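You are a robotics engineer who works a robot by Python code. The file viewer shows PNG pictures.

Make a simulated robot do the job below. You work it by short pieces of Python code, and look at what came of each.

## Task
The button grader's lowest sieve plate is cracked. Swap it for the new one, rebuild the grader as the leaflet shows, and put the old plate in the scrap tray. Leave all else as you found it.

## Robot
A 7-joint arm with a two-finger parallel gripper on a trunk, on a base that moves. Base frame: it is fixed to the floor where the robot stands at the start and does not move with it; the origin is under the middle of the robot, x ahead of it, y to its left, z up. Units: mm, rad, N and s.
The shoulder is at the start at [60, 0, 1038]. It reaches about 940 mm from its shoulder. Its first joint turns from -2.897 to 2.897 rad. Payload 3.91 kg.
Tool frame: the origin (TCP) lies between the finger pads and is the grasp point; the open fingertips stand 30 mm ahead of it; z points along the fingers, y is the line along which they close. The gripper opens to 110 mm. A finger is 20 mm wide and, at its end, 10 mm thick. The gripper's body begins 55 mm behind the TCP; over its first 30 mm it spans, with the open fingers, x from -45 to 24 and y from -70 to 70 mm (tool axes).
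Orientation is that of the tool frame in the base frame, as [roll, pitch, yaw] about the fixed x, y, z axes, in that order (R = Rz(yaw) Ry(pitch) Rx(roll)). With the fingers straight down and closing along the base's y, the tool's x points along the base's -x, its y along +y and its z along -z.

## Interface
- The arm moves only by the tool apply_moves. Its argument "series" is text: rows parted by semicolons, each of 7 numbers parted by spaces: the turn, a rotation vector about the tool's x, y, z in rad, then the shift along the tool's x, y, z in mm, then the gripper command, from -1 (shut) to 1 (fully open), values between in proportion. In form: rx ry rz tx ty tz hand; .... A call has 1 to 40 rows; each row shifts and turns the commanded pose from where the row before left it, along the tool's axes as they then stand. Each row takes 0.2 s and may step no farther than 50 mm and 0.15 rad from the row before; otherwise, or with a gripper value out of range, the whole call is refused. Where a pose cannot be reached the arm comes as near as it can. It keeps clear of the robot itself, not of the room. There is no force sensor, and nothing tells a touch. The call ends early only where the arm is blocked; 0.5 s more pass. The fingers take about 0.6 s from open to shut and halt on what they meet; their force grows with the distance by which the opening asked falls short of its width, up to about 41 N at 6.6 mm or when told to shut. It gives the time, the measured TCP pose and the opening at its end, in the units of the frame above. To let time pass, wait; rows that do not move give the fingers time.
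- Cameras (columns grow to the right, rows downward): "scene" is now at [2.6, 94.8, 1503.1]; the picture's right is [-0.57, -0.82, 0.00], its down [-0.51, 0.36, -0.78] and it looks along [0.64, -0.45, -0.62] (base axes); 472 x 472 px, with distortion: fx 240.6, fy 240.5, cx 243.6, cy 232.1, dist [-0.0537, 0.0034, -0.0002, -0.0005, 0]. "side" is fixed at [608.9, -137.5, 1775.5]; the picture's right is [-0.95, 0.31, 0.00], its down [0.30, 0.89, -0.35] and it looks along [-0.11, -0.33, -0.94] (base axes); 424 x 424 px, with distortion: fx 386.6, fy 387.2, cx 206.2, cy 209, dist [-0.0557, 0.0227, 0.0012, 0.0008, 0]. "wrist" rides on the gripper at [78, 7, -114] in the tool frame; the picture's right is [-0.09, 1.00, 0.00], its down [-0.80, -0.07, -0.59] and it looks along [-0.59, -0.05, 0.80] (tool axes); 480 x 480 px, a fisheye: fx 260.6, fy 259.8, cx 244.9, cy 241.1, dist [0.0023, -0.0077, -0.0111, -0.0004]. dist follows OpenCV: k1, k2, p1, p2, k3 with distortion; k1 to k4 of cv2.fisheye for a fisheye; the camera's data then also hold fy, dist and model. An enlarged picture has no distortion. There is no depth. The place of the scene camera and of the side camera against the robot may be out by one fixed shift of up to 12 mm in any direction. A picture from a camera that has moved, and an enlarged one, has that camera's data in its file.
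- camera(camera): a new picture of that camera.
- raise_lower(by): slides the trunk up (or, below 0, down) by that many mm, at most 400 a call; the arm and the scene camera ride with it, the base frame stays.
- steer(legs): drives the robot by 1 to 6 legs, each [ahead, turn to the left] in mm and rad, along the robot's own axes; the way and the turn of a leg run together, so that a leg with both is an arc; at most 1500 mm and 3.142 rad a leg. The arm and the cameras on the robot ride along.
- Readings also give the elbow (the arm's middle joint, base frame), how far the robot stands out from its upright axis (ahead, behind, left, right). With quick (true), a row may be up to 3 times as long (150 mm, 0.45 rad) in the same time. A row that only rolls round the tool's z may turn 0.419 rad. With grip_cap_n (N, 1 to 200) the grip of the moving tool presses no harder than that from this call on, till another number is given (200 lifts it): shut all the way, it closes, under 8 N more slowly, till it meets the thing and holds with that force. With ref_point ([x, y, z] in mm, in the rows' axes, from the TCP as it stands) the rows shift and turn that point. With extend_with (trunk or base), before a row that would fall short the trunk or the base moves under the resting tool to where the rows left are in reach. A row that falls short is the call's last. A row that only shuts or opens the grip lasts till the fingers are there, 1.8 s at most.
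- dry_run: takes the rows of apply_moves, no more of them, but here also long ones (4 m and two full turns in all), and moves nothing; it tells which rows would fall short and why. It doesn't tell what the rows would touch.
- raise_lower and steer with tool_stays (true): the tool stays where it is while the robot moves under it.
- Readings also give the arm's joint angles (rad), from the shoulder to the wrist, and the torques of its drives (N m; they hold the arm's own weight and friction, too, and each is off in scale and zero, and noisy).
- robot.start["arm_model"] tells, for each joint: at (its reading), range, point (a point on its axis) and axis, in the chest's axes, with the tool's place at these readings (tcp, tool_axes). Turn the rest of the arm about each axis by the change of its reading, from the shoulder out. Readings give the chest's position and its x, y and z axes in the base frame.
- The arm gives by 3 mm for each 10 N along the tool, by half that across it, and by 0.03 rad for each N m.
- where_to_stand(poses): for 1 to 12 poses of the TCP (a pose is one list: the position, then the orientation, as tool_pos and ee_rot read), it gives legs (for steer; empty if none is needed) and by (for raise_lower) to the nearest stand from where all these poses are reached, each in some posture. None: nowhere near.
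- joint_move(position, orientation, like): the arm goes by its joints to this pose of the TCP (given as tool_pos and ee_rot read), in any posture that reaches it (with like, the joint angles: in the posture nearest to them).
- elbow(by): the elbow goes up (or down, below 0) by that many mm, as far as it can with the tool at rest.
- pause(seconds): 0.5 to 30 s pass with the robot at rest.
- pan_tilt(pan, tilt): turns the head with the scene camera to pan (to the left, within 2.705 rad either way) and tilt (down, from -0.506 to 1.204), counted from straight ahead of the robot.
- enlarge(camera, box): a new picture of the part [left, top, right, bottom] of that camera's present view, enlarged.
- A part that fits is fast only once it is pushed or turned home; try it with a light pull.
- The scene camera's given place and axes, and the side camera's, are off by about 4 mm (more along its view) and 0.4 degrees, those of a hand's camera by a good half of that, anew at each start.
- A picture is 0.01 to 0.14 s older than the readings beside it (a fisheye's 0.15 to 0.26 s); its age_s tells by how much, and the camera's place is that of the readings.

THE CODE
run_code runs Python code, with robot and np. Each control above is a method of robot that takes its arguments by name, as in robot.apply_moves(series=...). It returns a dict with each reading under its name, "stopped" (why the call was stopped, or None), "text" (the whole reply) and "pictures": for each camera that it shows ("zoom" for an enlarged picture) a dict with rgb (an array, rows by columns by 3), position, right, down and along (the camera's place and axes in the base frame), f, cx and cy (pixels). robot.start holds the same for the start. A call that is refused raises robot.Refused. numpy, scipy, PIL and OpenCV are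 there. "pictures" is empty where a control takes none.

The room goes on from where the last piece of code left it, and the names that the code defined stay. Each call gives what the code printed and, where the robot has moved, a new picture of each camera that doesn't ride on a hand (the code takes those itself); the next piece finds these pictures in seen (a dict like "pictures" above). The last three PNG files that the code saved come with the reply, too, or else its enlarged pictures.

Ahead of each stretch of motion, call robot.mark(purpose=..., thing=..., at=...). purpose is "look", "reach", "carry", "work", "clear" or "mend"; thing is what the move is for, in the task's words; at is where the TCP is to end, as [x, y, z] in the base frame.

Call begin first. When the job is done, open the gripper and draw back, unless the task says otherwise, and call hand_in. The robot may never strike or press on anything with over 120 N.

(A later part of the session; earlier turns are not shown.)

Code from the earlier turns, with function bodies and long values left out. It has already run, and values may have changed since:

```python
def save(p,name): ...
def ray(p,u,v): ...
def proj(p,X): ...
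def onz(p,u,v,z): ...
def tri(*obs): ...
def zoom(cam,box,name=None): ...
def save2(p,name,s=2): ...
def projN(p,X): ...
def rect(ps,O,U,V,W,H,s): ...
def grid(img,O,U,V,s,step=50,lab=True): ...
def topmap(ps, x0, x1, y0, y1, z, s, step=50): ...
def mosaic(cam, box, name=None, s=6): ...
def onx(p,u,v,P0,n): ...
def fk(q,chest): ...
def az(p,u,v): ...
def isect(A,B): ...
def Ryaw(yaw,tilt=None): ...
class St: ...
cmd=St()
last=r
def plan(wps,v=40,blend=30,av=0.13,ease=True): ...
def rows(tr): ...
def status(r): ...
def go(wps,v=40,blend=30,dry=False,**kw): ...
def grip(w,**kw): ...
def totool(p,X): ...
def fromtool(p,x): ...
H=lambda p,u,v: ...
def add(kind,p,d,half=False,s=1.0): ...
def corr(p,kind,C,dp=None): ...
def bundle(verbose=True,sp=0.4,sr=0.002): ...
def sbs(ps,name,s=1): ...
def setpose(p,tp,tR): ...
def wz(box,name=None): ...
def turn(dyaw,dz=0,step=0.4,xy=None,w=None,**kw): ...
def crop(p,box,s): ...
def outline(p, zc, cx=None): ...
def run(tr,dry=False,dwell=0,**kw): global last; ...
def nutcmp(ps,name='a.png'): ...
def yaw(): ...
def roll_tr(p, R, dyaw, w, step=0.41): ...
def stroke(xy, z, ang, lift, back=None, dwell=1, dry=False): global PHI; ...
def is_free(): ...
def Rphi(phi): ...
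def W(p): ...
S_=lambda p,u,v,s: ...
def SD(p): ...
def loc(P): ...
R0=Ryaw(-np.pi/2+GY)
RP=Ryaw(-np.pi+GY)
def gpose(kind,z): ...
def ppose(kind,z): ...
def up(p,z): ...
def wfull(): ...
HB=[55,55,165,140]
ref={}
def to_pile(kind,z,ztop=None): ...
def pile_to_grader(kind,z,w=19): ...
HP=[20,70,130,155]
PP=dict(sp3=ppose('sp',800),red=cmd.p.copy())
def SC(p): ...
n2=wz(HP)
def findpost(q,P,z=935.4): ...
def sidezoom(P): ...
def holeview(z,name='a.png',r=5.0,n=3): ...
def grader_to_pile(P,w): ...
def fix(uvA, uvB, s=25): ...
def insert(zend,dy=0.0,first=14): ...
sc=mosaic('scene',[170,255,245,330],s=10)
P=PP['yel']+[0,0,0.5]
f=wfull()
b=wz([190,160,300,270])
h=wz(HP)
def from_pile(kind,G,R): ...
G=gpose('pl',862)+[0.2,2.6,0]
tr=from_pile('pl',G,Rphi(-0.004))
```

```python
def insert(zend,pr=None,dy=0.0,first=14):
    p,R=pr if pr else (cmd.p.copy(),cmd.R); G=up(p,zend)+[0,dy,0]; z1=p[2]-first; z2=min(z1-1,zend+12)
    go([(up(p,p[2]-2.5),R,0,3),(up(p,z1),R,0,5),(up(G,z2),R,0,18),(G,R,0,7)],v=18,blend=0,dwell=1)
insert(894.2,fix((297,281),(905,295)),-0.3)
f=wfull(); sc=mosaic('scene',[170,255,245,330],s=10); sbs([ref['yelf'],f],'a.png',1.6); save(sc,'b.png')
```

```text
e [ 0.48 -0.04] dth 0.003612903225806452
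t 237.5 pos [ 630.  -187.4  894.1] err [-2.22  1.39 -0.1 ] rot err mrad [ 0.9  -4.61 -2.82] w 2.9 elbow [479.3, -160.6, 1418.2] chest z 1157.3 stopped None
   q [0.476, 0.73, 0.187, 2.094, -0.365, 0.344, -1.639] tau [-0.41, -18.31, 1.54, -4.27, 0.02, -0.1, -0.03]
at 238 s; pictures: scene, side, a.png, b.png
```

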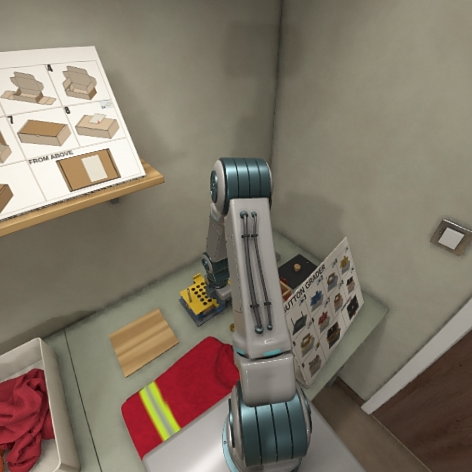

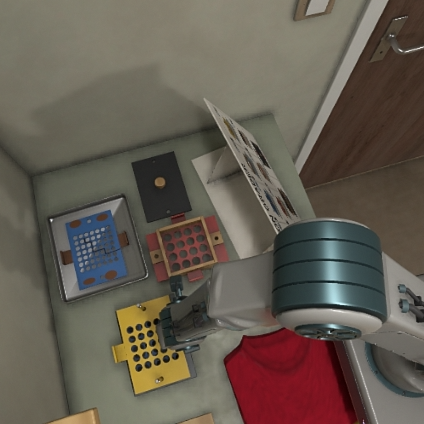

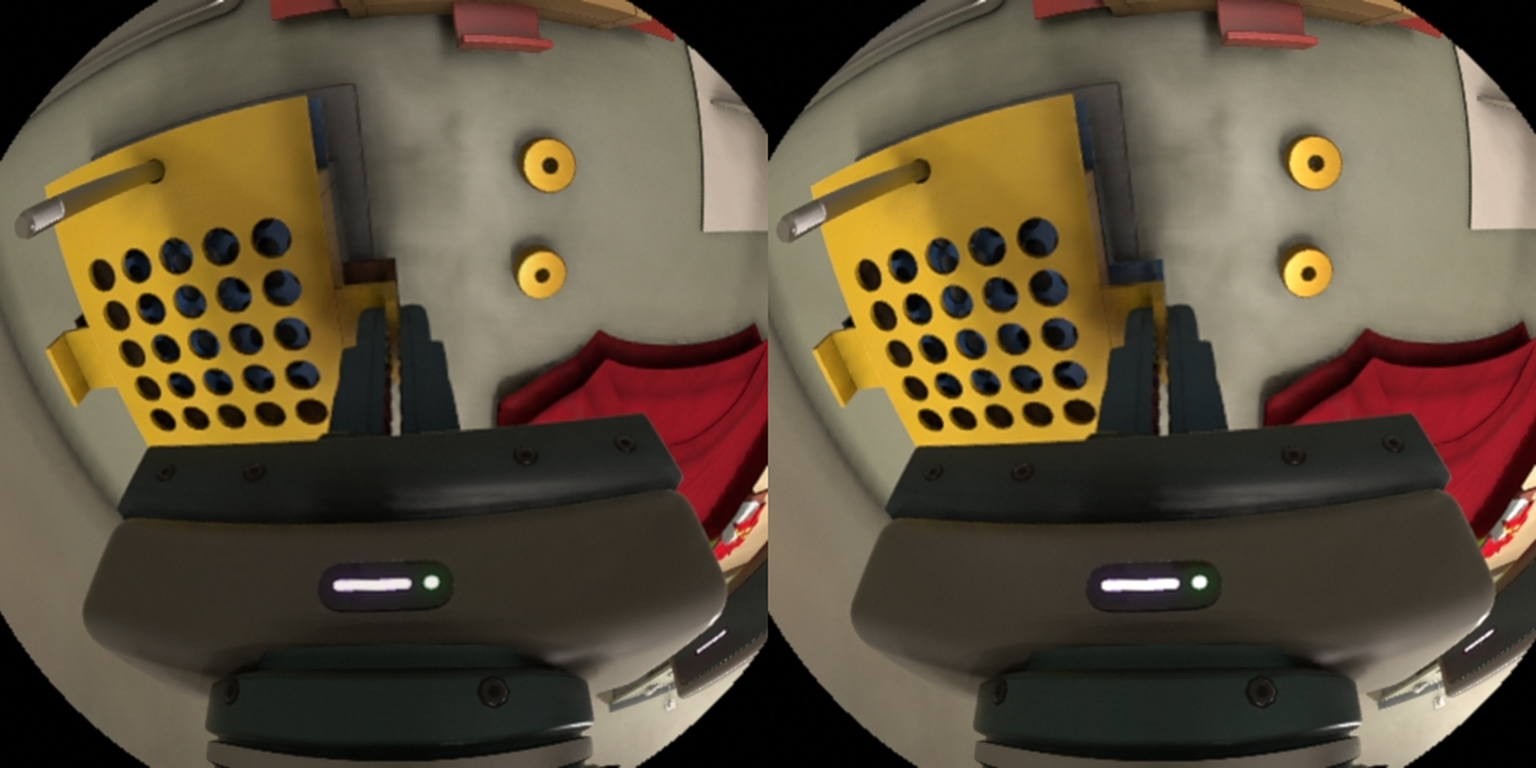

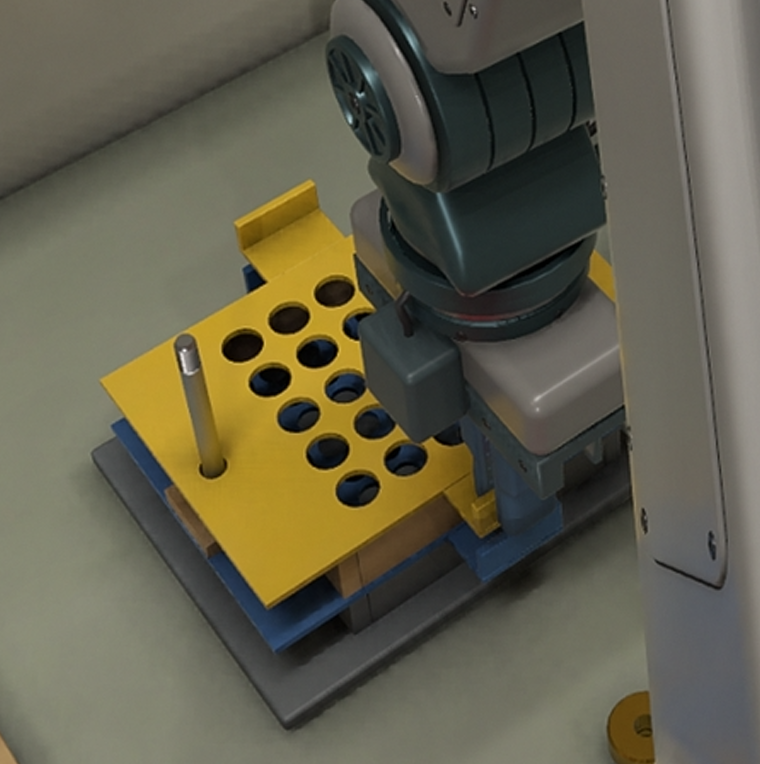

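```python
hsp1=wz(HB)
robot.mark(purpose='clear',thing='yellow sieve plate',at=list(up(cmd.p,930)))
grip(16)
P=PP['sp2']+[0,0,0.5]
robot.mark(purpose='reach',thing='middle spacer',at=list(P))
tr=grader_to_pile(P,18); run(tr,dwell=1)
f=wfull(); b=wz([190,160,300,270]); h=wz(HB); sbs([f,b],'a.png',1.6); sbs([ref['sp1'],h],'b.png',1.4)
```

```text
t 238.1 pos [ 630.1 -187.5  894. ] err [-2.12  1.29 -0.2 ] rot err mrad [ 0.9  -4.61 -0.82] w 16.1 elbow [479.3, -160.6, 1418.2] chest z 1157.3 stopped None
   q [0.476, 0.731, 0.187, 2.094, -0.365, 0.346, -1.639] tau [0.18, -18.63, 1.79, -3.86, 0.01, -0.24, -0.02]
t 242.4 pos [ 575.4 -327.   861.6] err [-0.75  0.31 -2.4 ] rot err mrad [4.61 0.91 0.41] w 18.3 elbow [472.7, -214.8, 1385.2] chest z 1157.3 stopped None
   q [0.599, 0.836, -0.063, 1.967, 0.148, 0.347, -0.86] tau [-0.63, -20.66, 0.11, -3.83, 0.06, -0.2, 0.01]
at 242 s; pictures: scene, side, a.png, b.png
```

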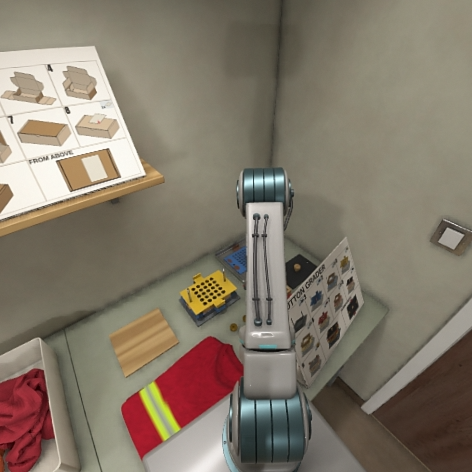

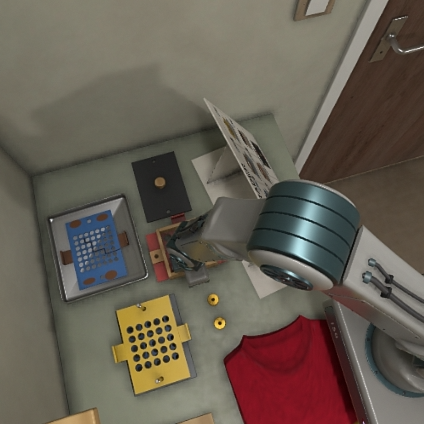

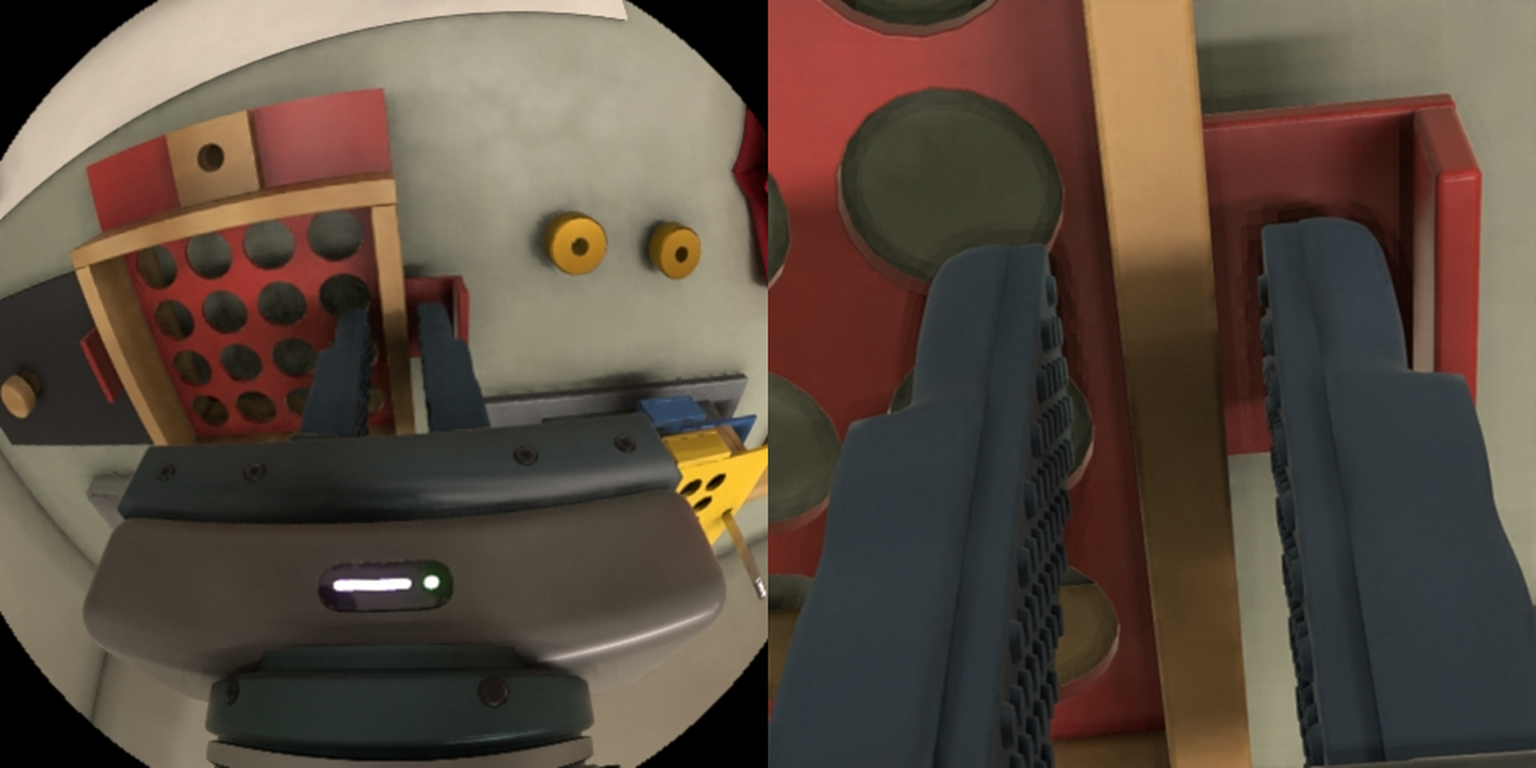

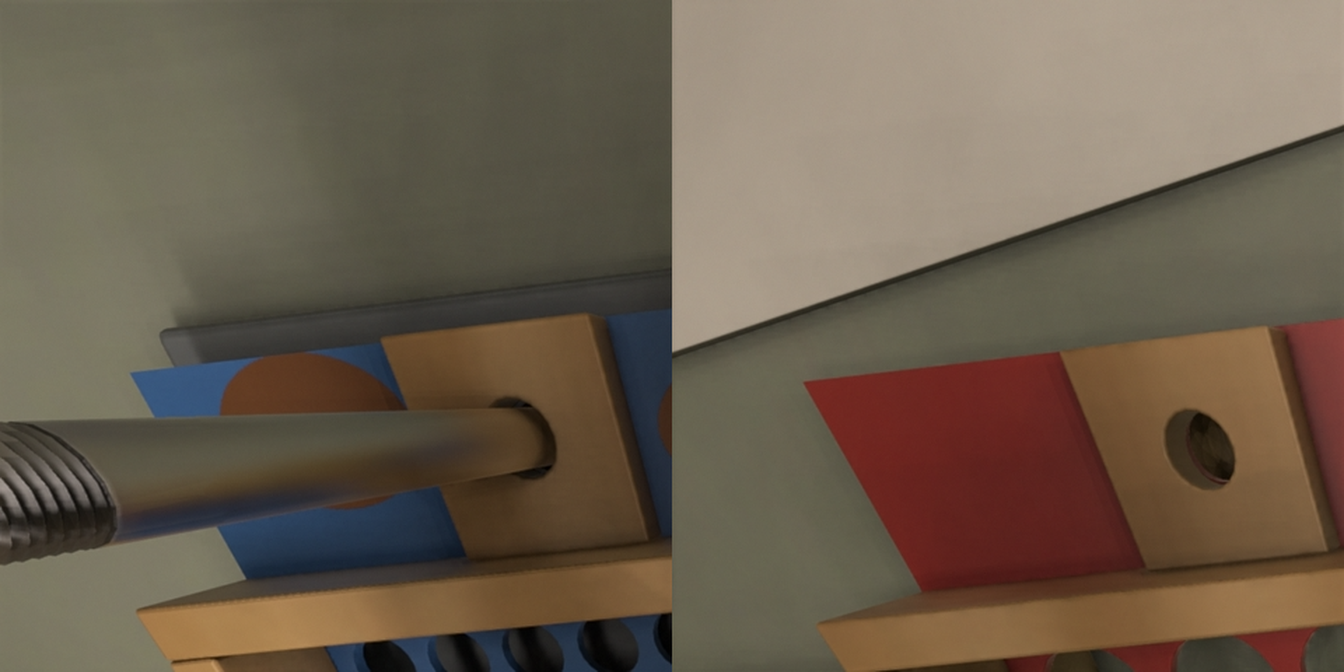

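```python
grip(0); assert 5<last['width']<9
G=np.array([658.4,-190.6,898.])
robot.mark(purpose='carry',thing='middle spacer',at=list(G))
tr=from_pile('sp',G,Rphi(-0.003)); run(tr,dwell=2)
holeview(cmd.p[2]-26)
```

```text
t 242.9 pos [ 575.1 -325.7  862.7] err [-1.05  1.61 -1.3 ] rot err mrad [4.61 0.91 0.41] w 6.8 elbow [473.1, -213.3, 1382.6] chest z 1157.2 stopped None
   q [0.599, 0.833, -0.063, 1.967, 0.148, 0.349, -0.859] tau [-0.67, -20.27, -0.09, -4.13, -0.02, -0.2, 0.03]
t 247.2 pos [ 657.3 -189.4  973.5] err [-1.1  1.2 -1.9] rot err mrad [ 0.02  0.59 -7.2 ] w 6.8 elbow [444.0, -144.8, 1453.5] chest z 1156.7 stopped None
   q [0.506, 0.585, 0.257, 2.016, -0.26, 0.574, -1.712] tau [-0.08, -18.39, 2.02, -5.63, 0.0, -0.25, 0.01]
at 247 s; pictures: scene, side, a.png
```

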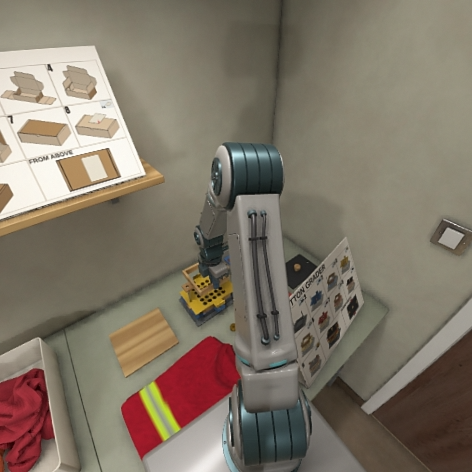

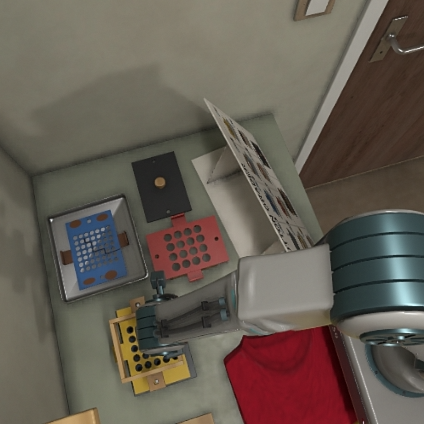

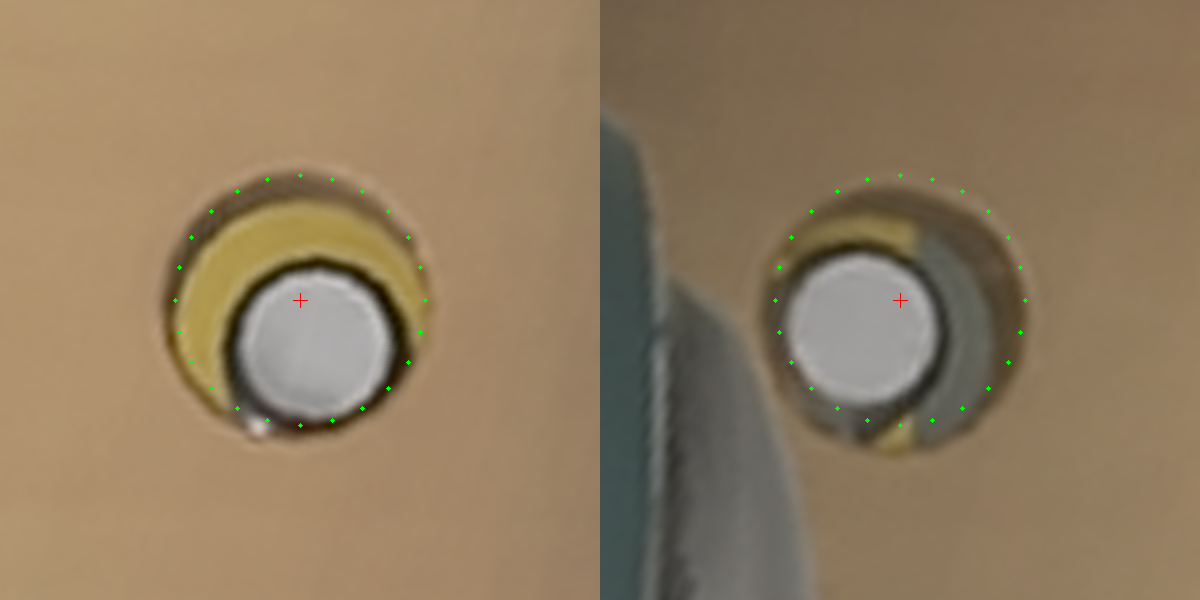

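```python
insert(898,fix((298,304),(894,320)),-0.2)
f0=wfull(); sc=mosaic('scene',[170,255,245,330],s=10); sbs([ref['sp2f'],f0],'a.png',1.6); save(sc,'b.png')
```

```text
e [-0.48  0.16] dth 0.004129032258064516
t 249.4 pos [ 657.  -189.6  897.8] err [-1.87  1.6  -0.2 ] rot err mrad [ 0.01  0.59 -1.33] w 6.8 elbow [487.3, -159.1, 1411.0] chest z 1156.8 stopped None
   q [0.452, 0.75, 0.188, 2.007, -0.326, 0.412, -1.662] tau [0.1, -18.89, 1.81, -4.46, 0.04, -0.03, -0.08]
at 249 s; pictures: scene, side, a.png, b.png
```

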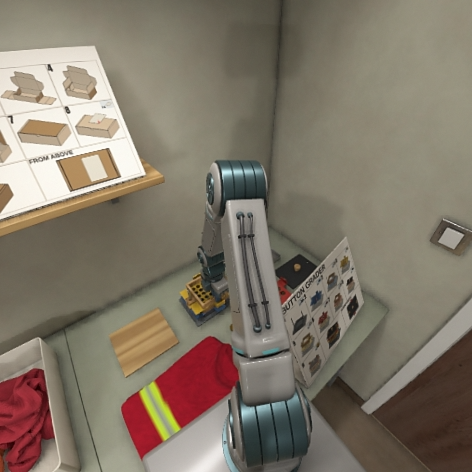

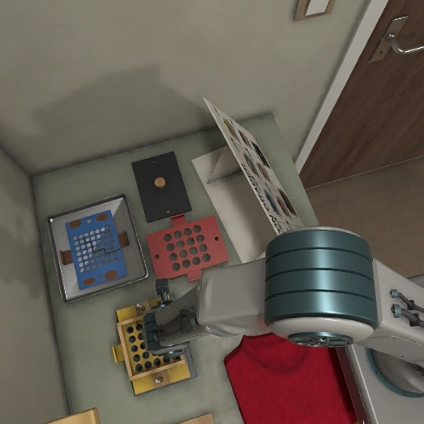

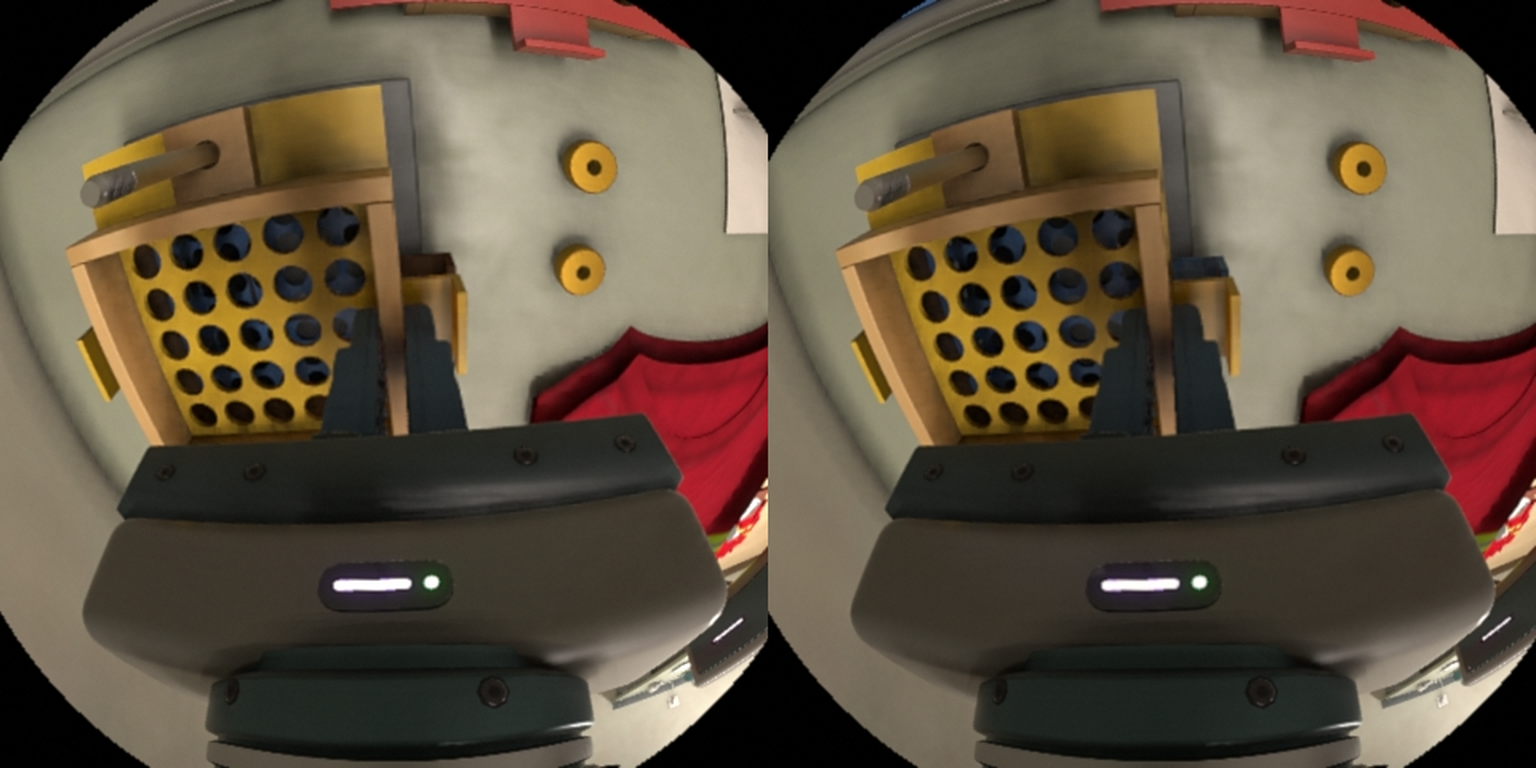

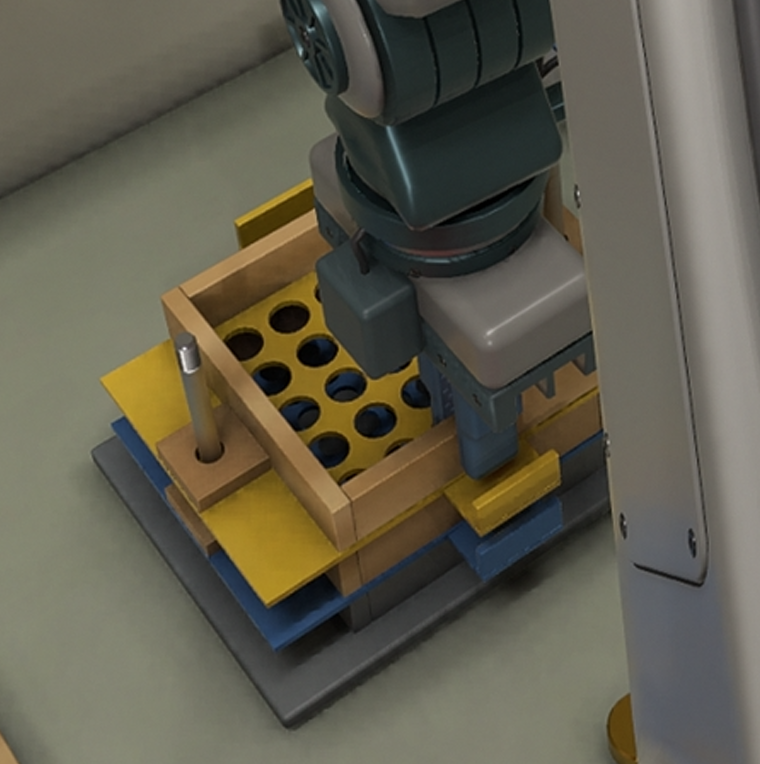

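```python
def grader_to_pile(P,w):
    p=cmd.p.copy(); zt=p[2]+42
    wps=[(up(p,p[2]+28),R0,cmd.w,25),(up(0.8*p+0.2*P,zt),Rphi(-0.35),w),(up(P,max(P[2]+42,zt-25)),RP),(up(P,P[2]+22),RP),(P,RP,w,12)]
    return plan(wps,v=45,blend=[8,30,20,3])
robot.mark(purpose='clear',thing='middle spacer',at=list(up(cmd.p,930)))
grip(18)
P=PP['red']+[0,0,-0.3]
robot.mark(purpose='reach',thing='red sieve plate',at=list(P))
tr=grader_to_pile(P,16); run(tr,dwell=1)
f=wfull(); b=wz([190,160,300,270]); h=wz(HP); sbs([f,b],'a.png',1.6); sbs([n2,h],'b.png',1.3)
```

```text
t 250.0 pos [ 656.9 -190.6  896.7] err [-1.97  0.6  -1.3 ] rot err mrad [ 0.05  2.59 -3.33] w 17.8 elbow [485.8, -161.4, 1409.9] chest z 1156.7 stopped None
   q [0.45, 0.754, 0.187, 2.007, -0.326, 0.41, -1.66] tau [-0.06, -19.23, 1.88, -4.44, 0.0, -0.11, -0.07]
t 254.0 pos [ 574.6 -300.8  859.2] err [-2.07  0.82 -1.  ] rot err mrad [ 2.52 -4.04  5.41] w 16.0 elbow [483.4, -200.1, 1390.5] chest z 1158.0 stopped None
   q [0.538, 0.826, -0.086, 2.028, 0.23, 0.297, -0.899] tau [-0.35, -19.88, 0.26, -3.84, 0.01, -0.17, -0.03]
at 254 s; pictures: scene, side, a.png, b.png
```

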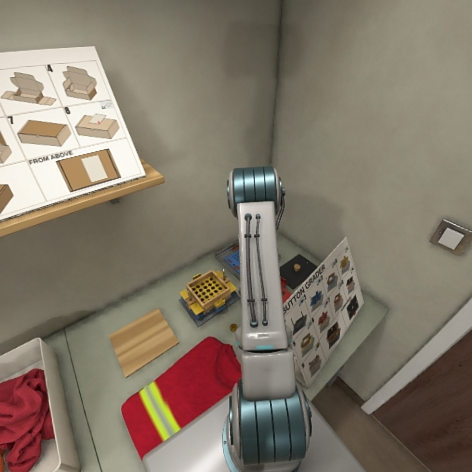

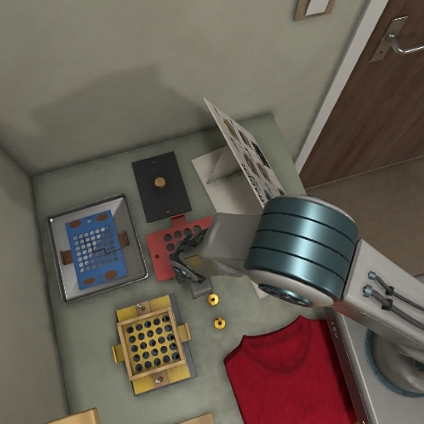

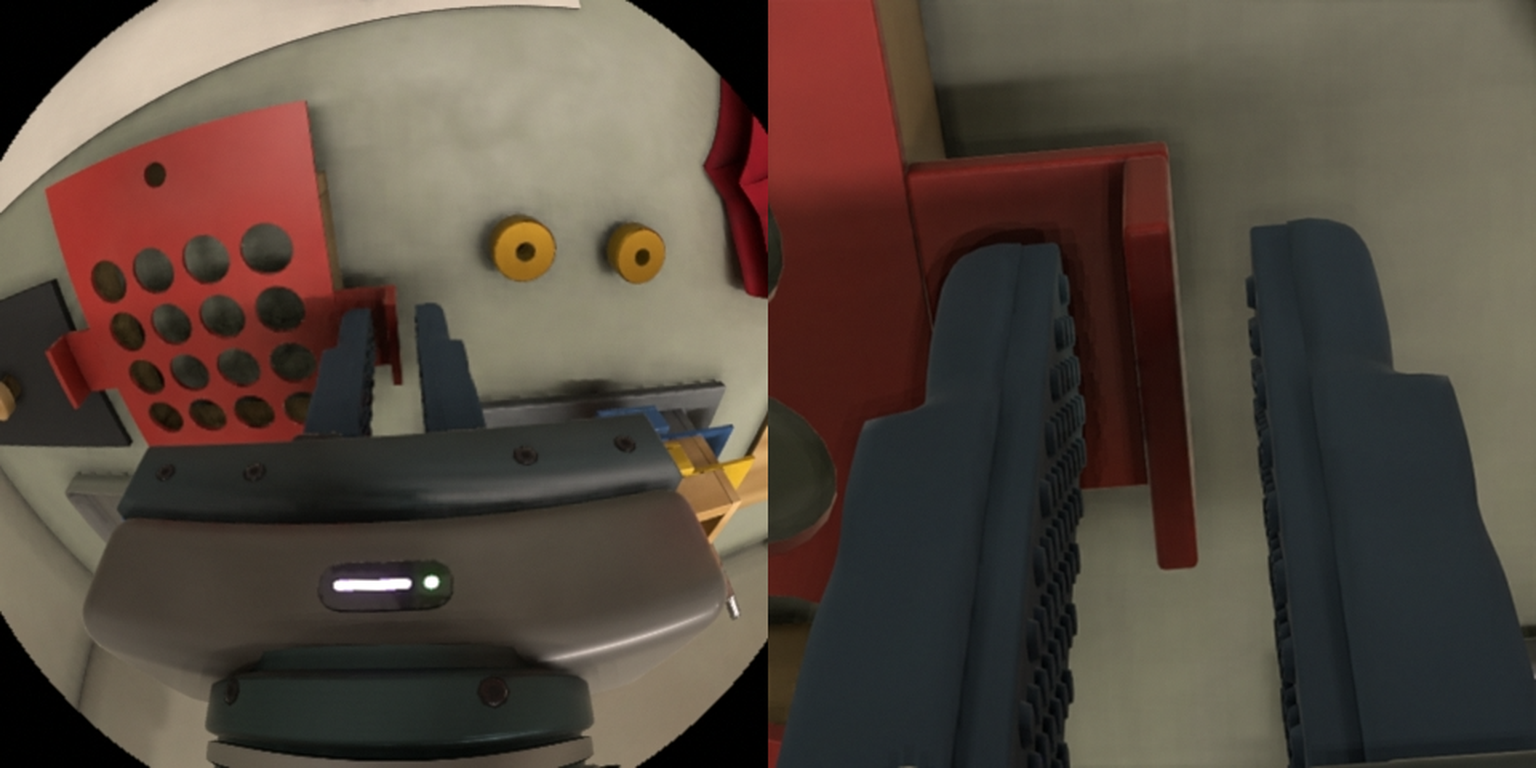

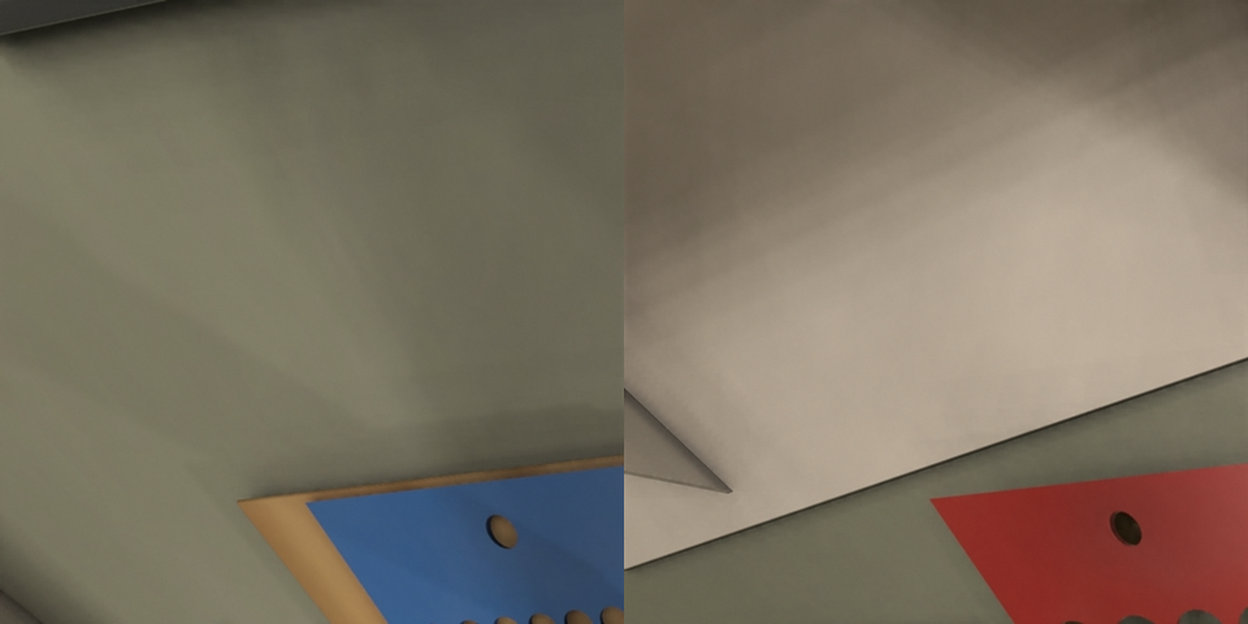

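```python
grip(0); assert 2<last['width']<5
G=np.array([632.4,-190.7,922.3])
robot.mark(purpose='carry',thing='red sieve plate',at=list(G))
tr=from_pile('pl',G,R0); run(tr,dwell=2)
holeview(cmd.p[2]-32.5)
```

```text
t 254.6 pos [ 574.5 -300.6  859.3] err [-2.17  1.02 -0.9 ] rot err mrad [ 2.52 -4.05  3.41] w 2.9 elbow [479.9, -199.6, 1387.9] chest z 1157.9 stopped None
   q [0.538, 0.826, -0.086, 2.028, 0.23, 0.295, -0.899] tau [-0.63, -19.63, 0.0, -3.7, 0.01, -0.01, -0.02]
t 258.9 pos [ 630.9 -188.9  974.3] err [-1.5  1.8 -0.6] rot err mrad [-3.03 -1.54  2.8 ] w 2.9 elbow [433.5, -138.2, 1464.1] chest z 1157.9 stopped None
   q [0.513, 0.543, 0.23, 2.101, -0.244, 0.522, -1.752] tau [-0.5, -17.75, 1.56, -5.63, 0.01, -0.34, 0.03]
at 259 s; pictures: scene, side, a.png
```

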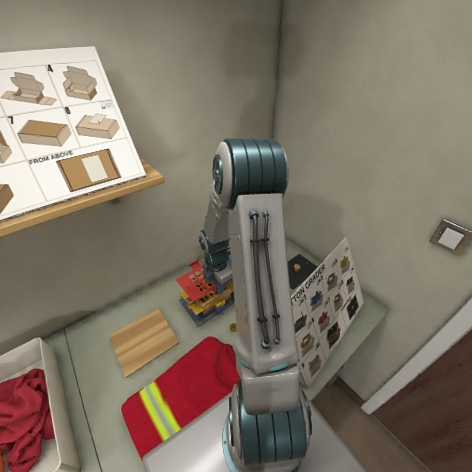

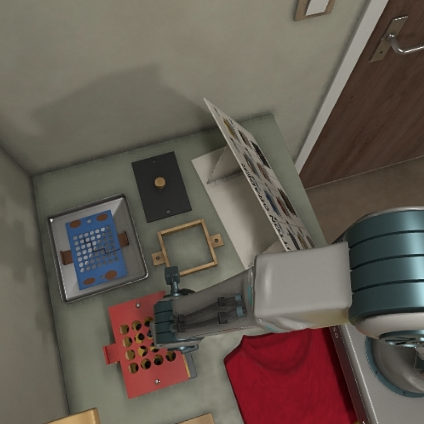

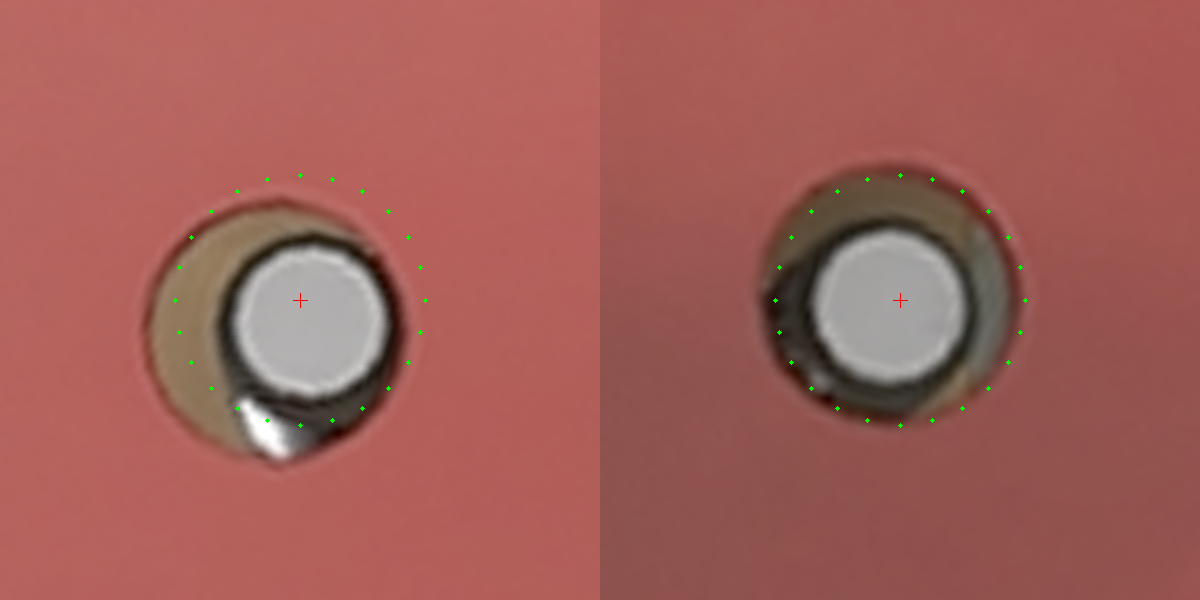

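```python
insert(922.2,fix((275,331),(890,294)),-0.1)
f0=wfull(); sc=mosaic('scene',[170,255,245,330],s=10); sbs([ref['redf'],f0],'a.png',1.6); save(sc,'b.png')
```

```text
e [-0.5  0.7] dth -0.009548387096774193
t 260.8 pos [ 632.1 -189.4  922.6] err [-0.82  1.3   0.4 ] rot err mrad [1.05 1.56 0.35] w 2.9 elbow [463.6, -149.1, 1433.3] chest z 1158.0 stopped None
   q [0.475, 0.665, 0.183, 2.094, -0.284, 0.405, -1.707] tau [0.04, -16.44, 1.84, -4.4, 0.01, -0.46, -0.11]
at 261 s; pictures: scene, side, a.png, b.png
```

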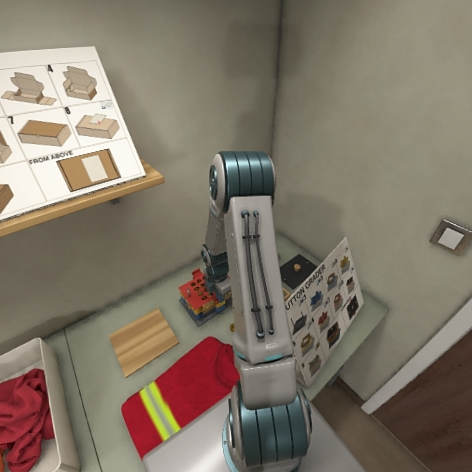

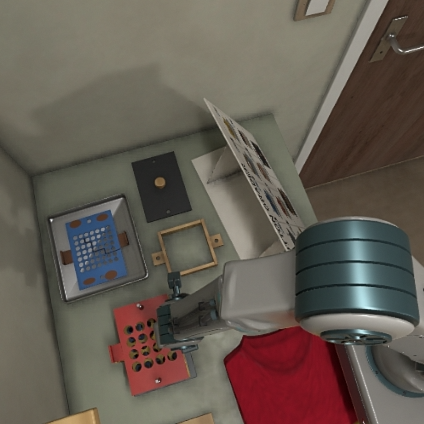

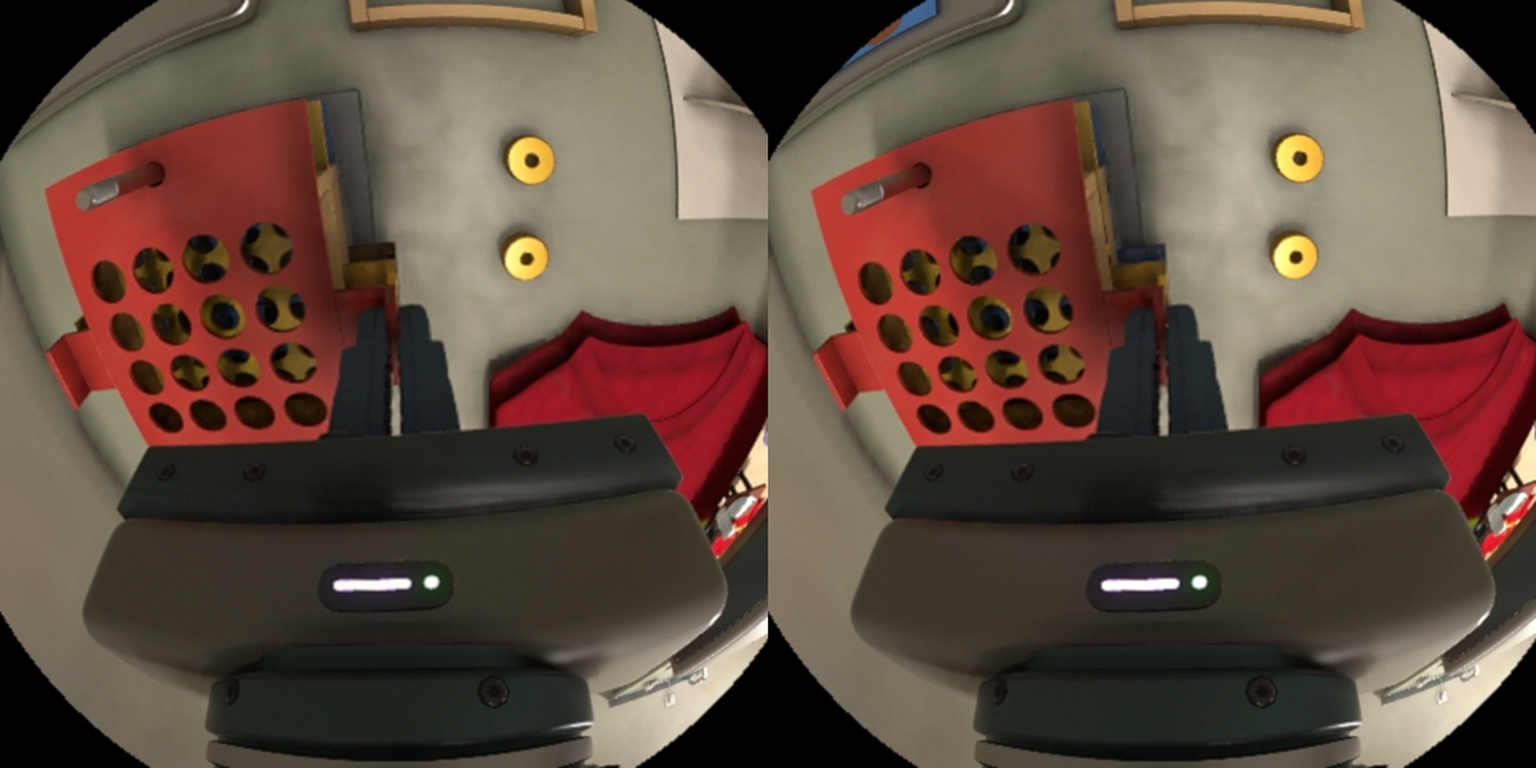

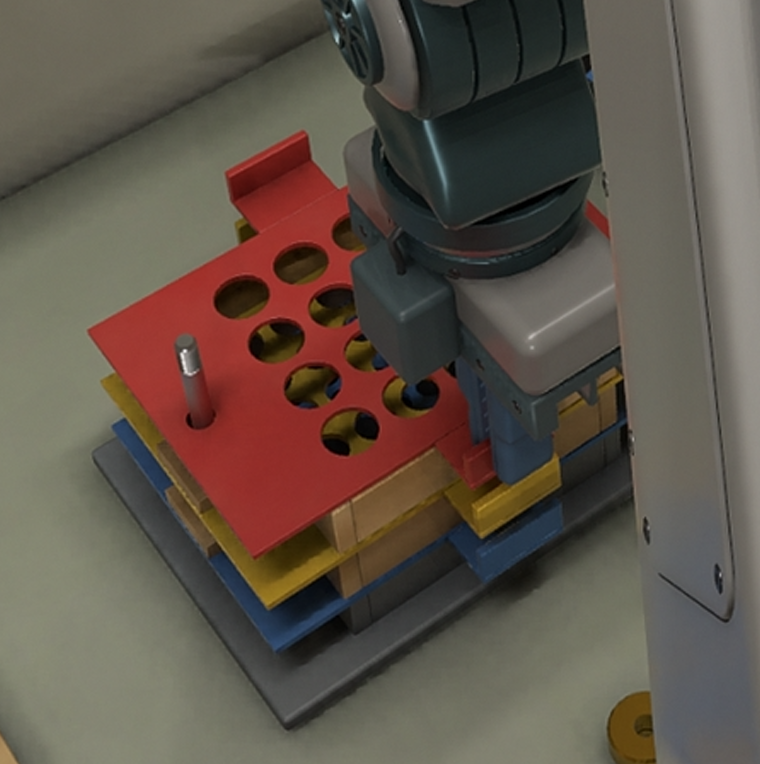

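```python
robot.mark(purpose='clear',thing='red sieve plate',at=list(up(cmd.p,950)))
grip(16)
P=PP['sp3']+[0,0,-0.2]
robot.mark(purpose='reach',thing='top spacer',at=list(P))
tr=grader_to_pile(P,19); run(tr,dwell=1)
f=wfull(); b=wz([190,160,300,270]); h=wz(HB); sbs([f,b],'a.png',1.6); sbs([ref['sp1'],h],'b.png',1.4)
```

```text
t 261.4 pos [ 632.2 -188.7  920.3] err [-0.72  2.   -1.9 ] rot err mrad [ 0.98 -0.62  0.34] w 16.0 elbow [465.0, -152.1, 1432.8] chest z 1157.9 stopped None
   q [0.473, 0.667, 0.183, 2.094, -0.284, 0.403, -1.707] tau [-0.75, -17.3, 1.44, -4.36, -0.02, -0.18, 0.02]
t 265.6 pos [ 574.3 -326.7  834.2] err [-1.85  0.61 -1.6 ] rot err mrad [0.63 1.99 1.41] w 18.6 elbow [487.7, -215.2, 1365.1] chest z 1157.1 stopped None
   q [0.574, 0.901, -0.091, 1.951, 0.237, 0.3, -0.937] tau [0.11, -20.24, 0.36, -3.71, 0.0, -0.18, -0.05]
at 266 s; pictures: scene, side, a.png, b.png
```

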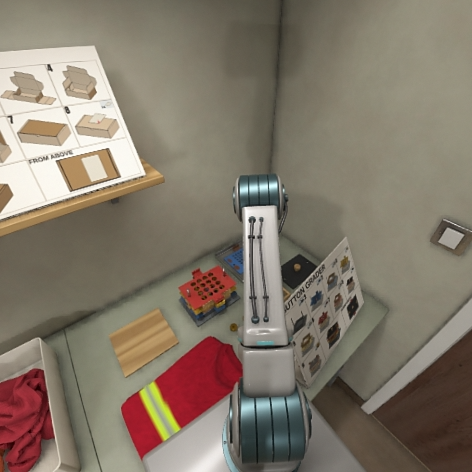

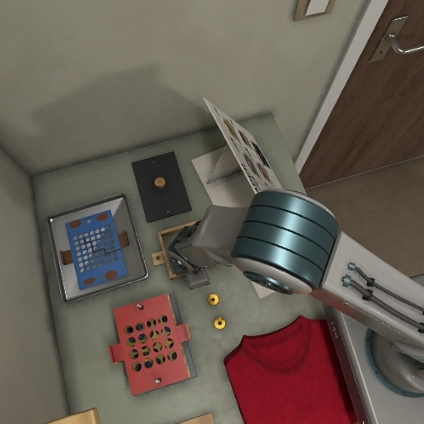

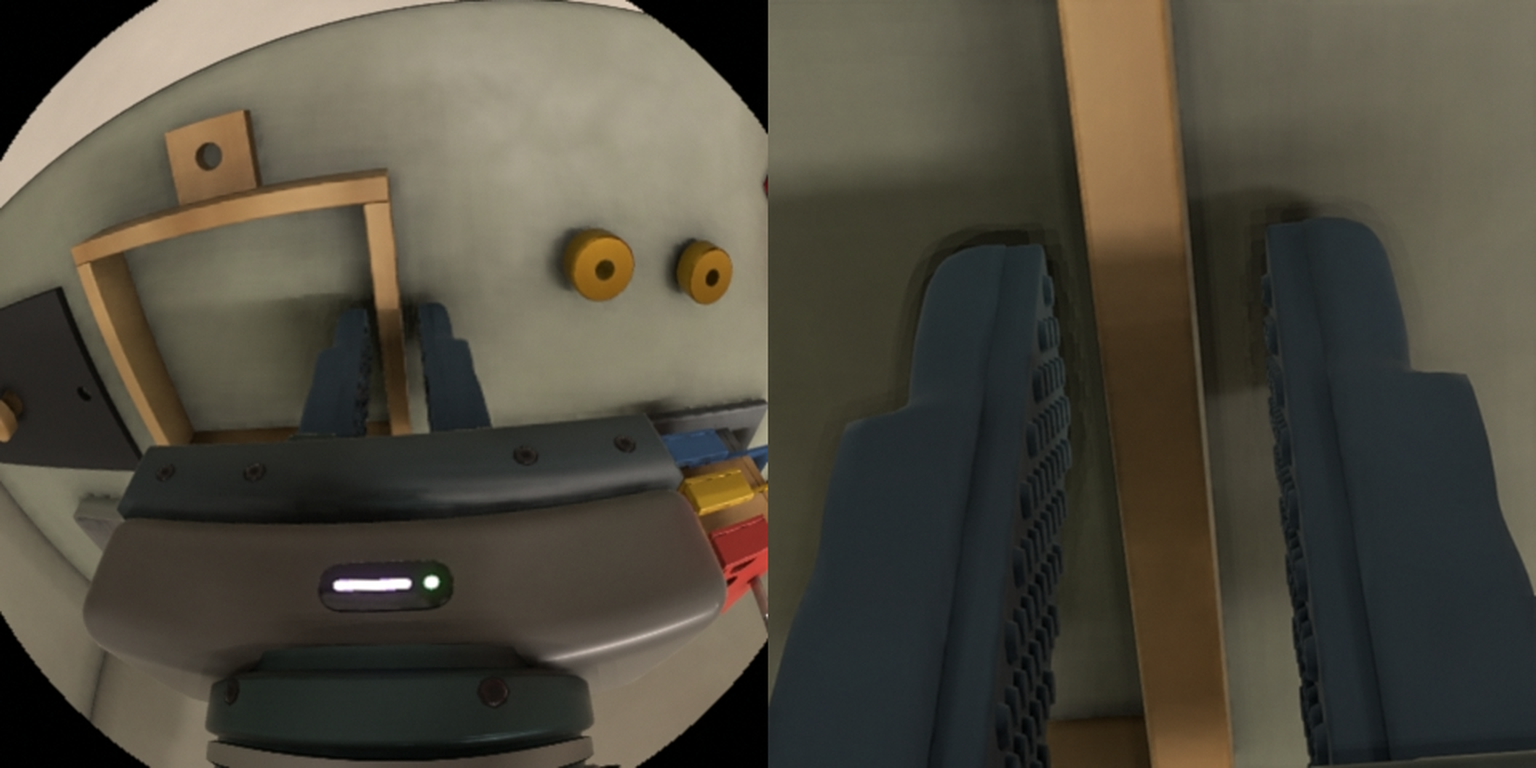

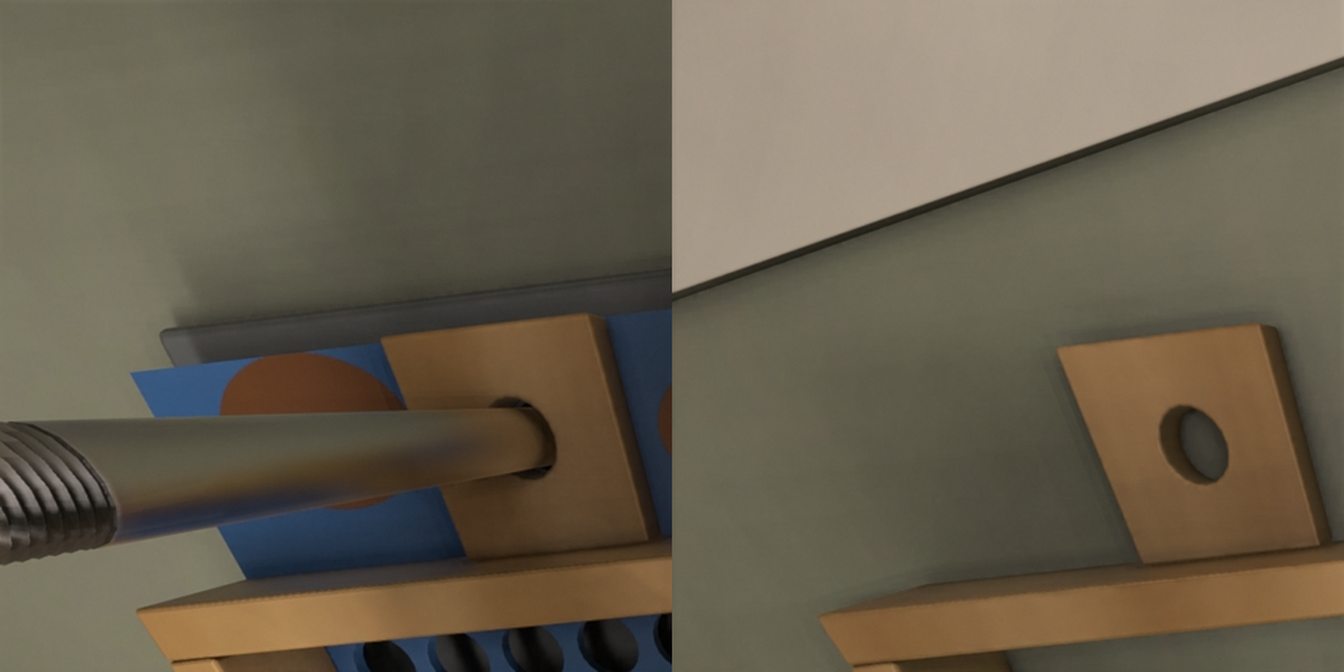

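```python
grip(0); assert 5<last['width']<9
G=np.array([658.7,-190.4,926.])
robot.mark(purpose='carry',thing='top spacer',at=list(G))
tr=from_pile('sp',G,Rphi(-0.003)); run(tr,dwell=2)
holeview(cmd.p[2]-26)
```

```text
t 266.5 pos [ 574.3 -326.8  834. ] err [-1.85  0.51 -1.8 ] rot err mrad [ 0.57 -1.01  0.41] w 6.8 elbow [487.9, -220.1, 1361.4] chest z 1157.1 stopped None
   q [0.574, 0.901, -0.089, 1.951, 0.237, 0.3, -0.939] tau [-0.42, -20.67, -0.25, -3.64, 0.0, -0.06, 0.02]
t 271.0 pos [ 657.4 -189.9  976.2] err [-1.3  0.5  0.8] rot err mrad [-1.96  1.64 -0.21] w 6.8 elbow [442.6, -135.9, 1455.9] chest z 1157.6 stopped None
   q [0.463, 0.578, 0.206, 2.014, -0.211, 0.571, -1.756] tau [-0.21, -18.35, 1.44, -5.6, 0.01, -0.3, -0.01]
at 271 s; pictures: scene, side, a.png
```

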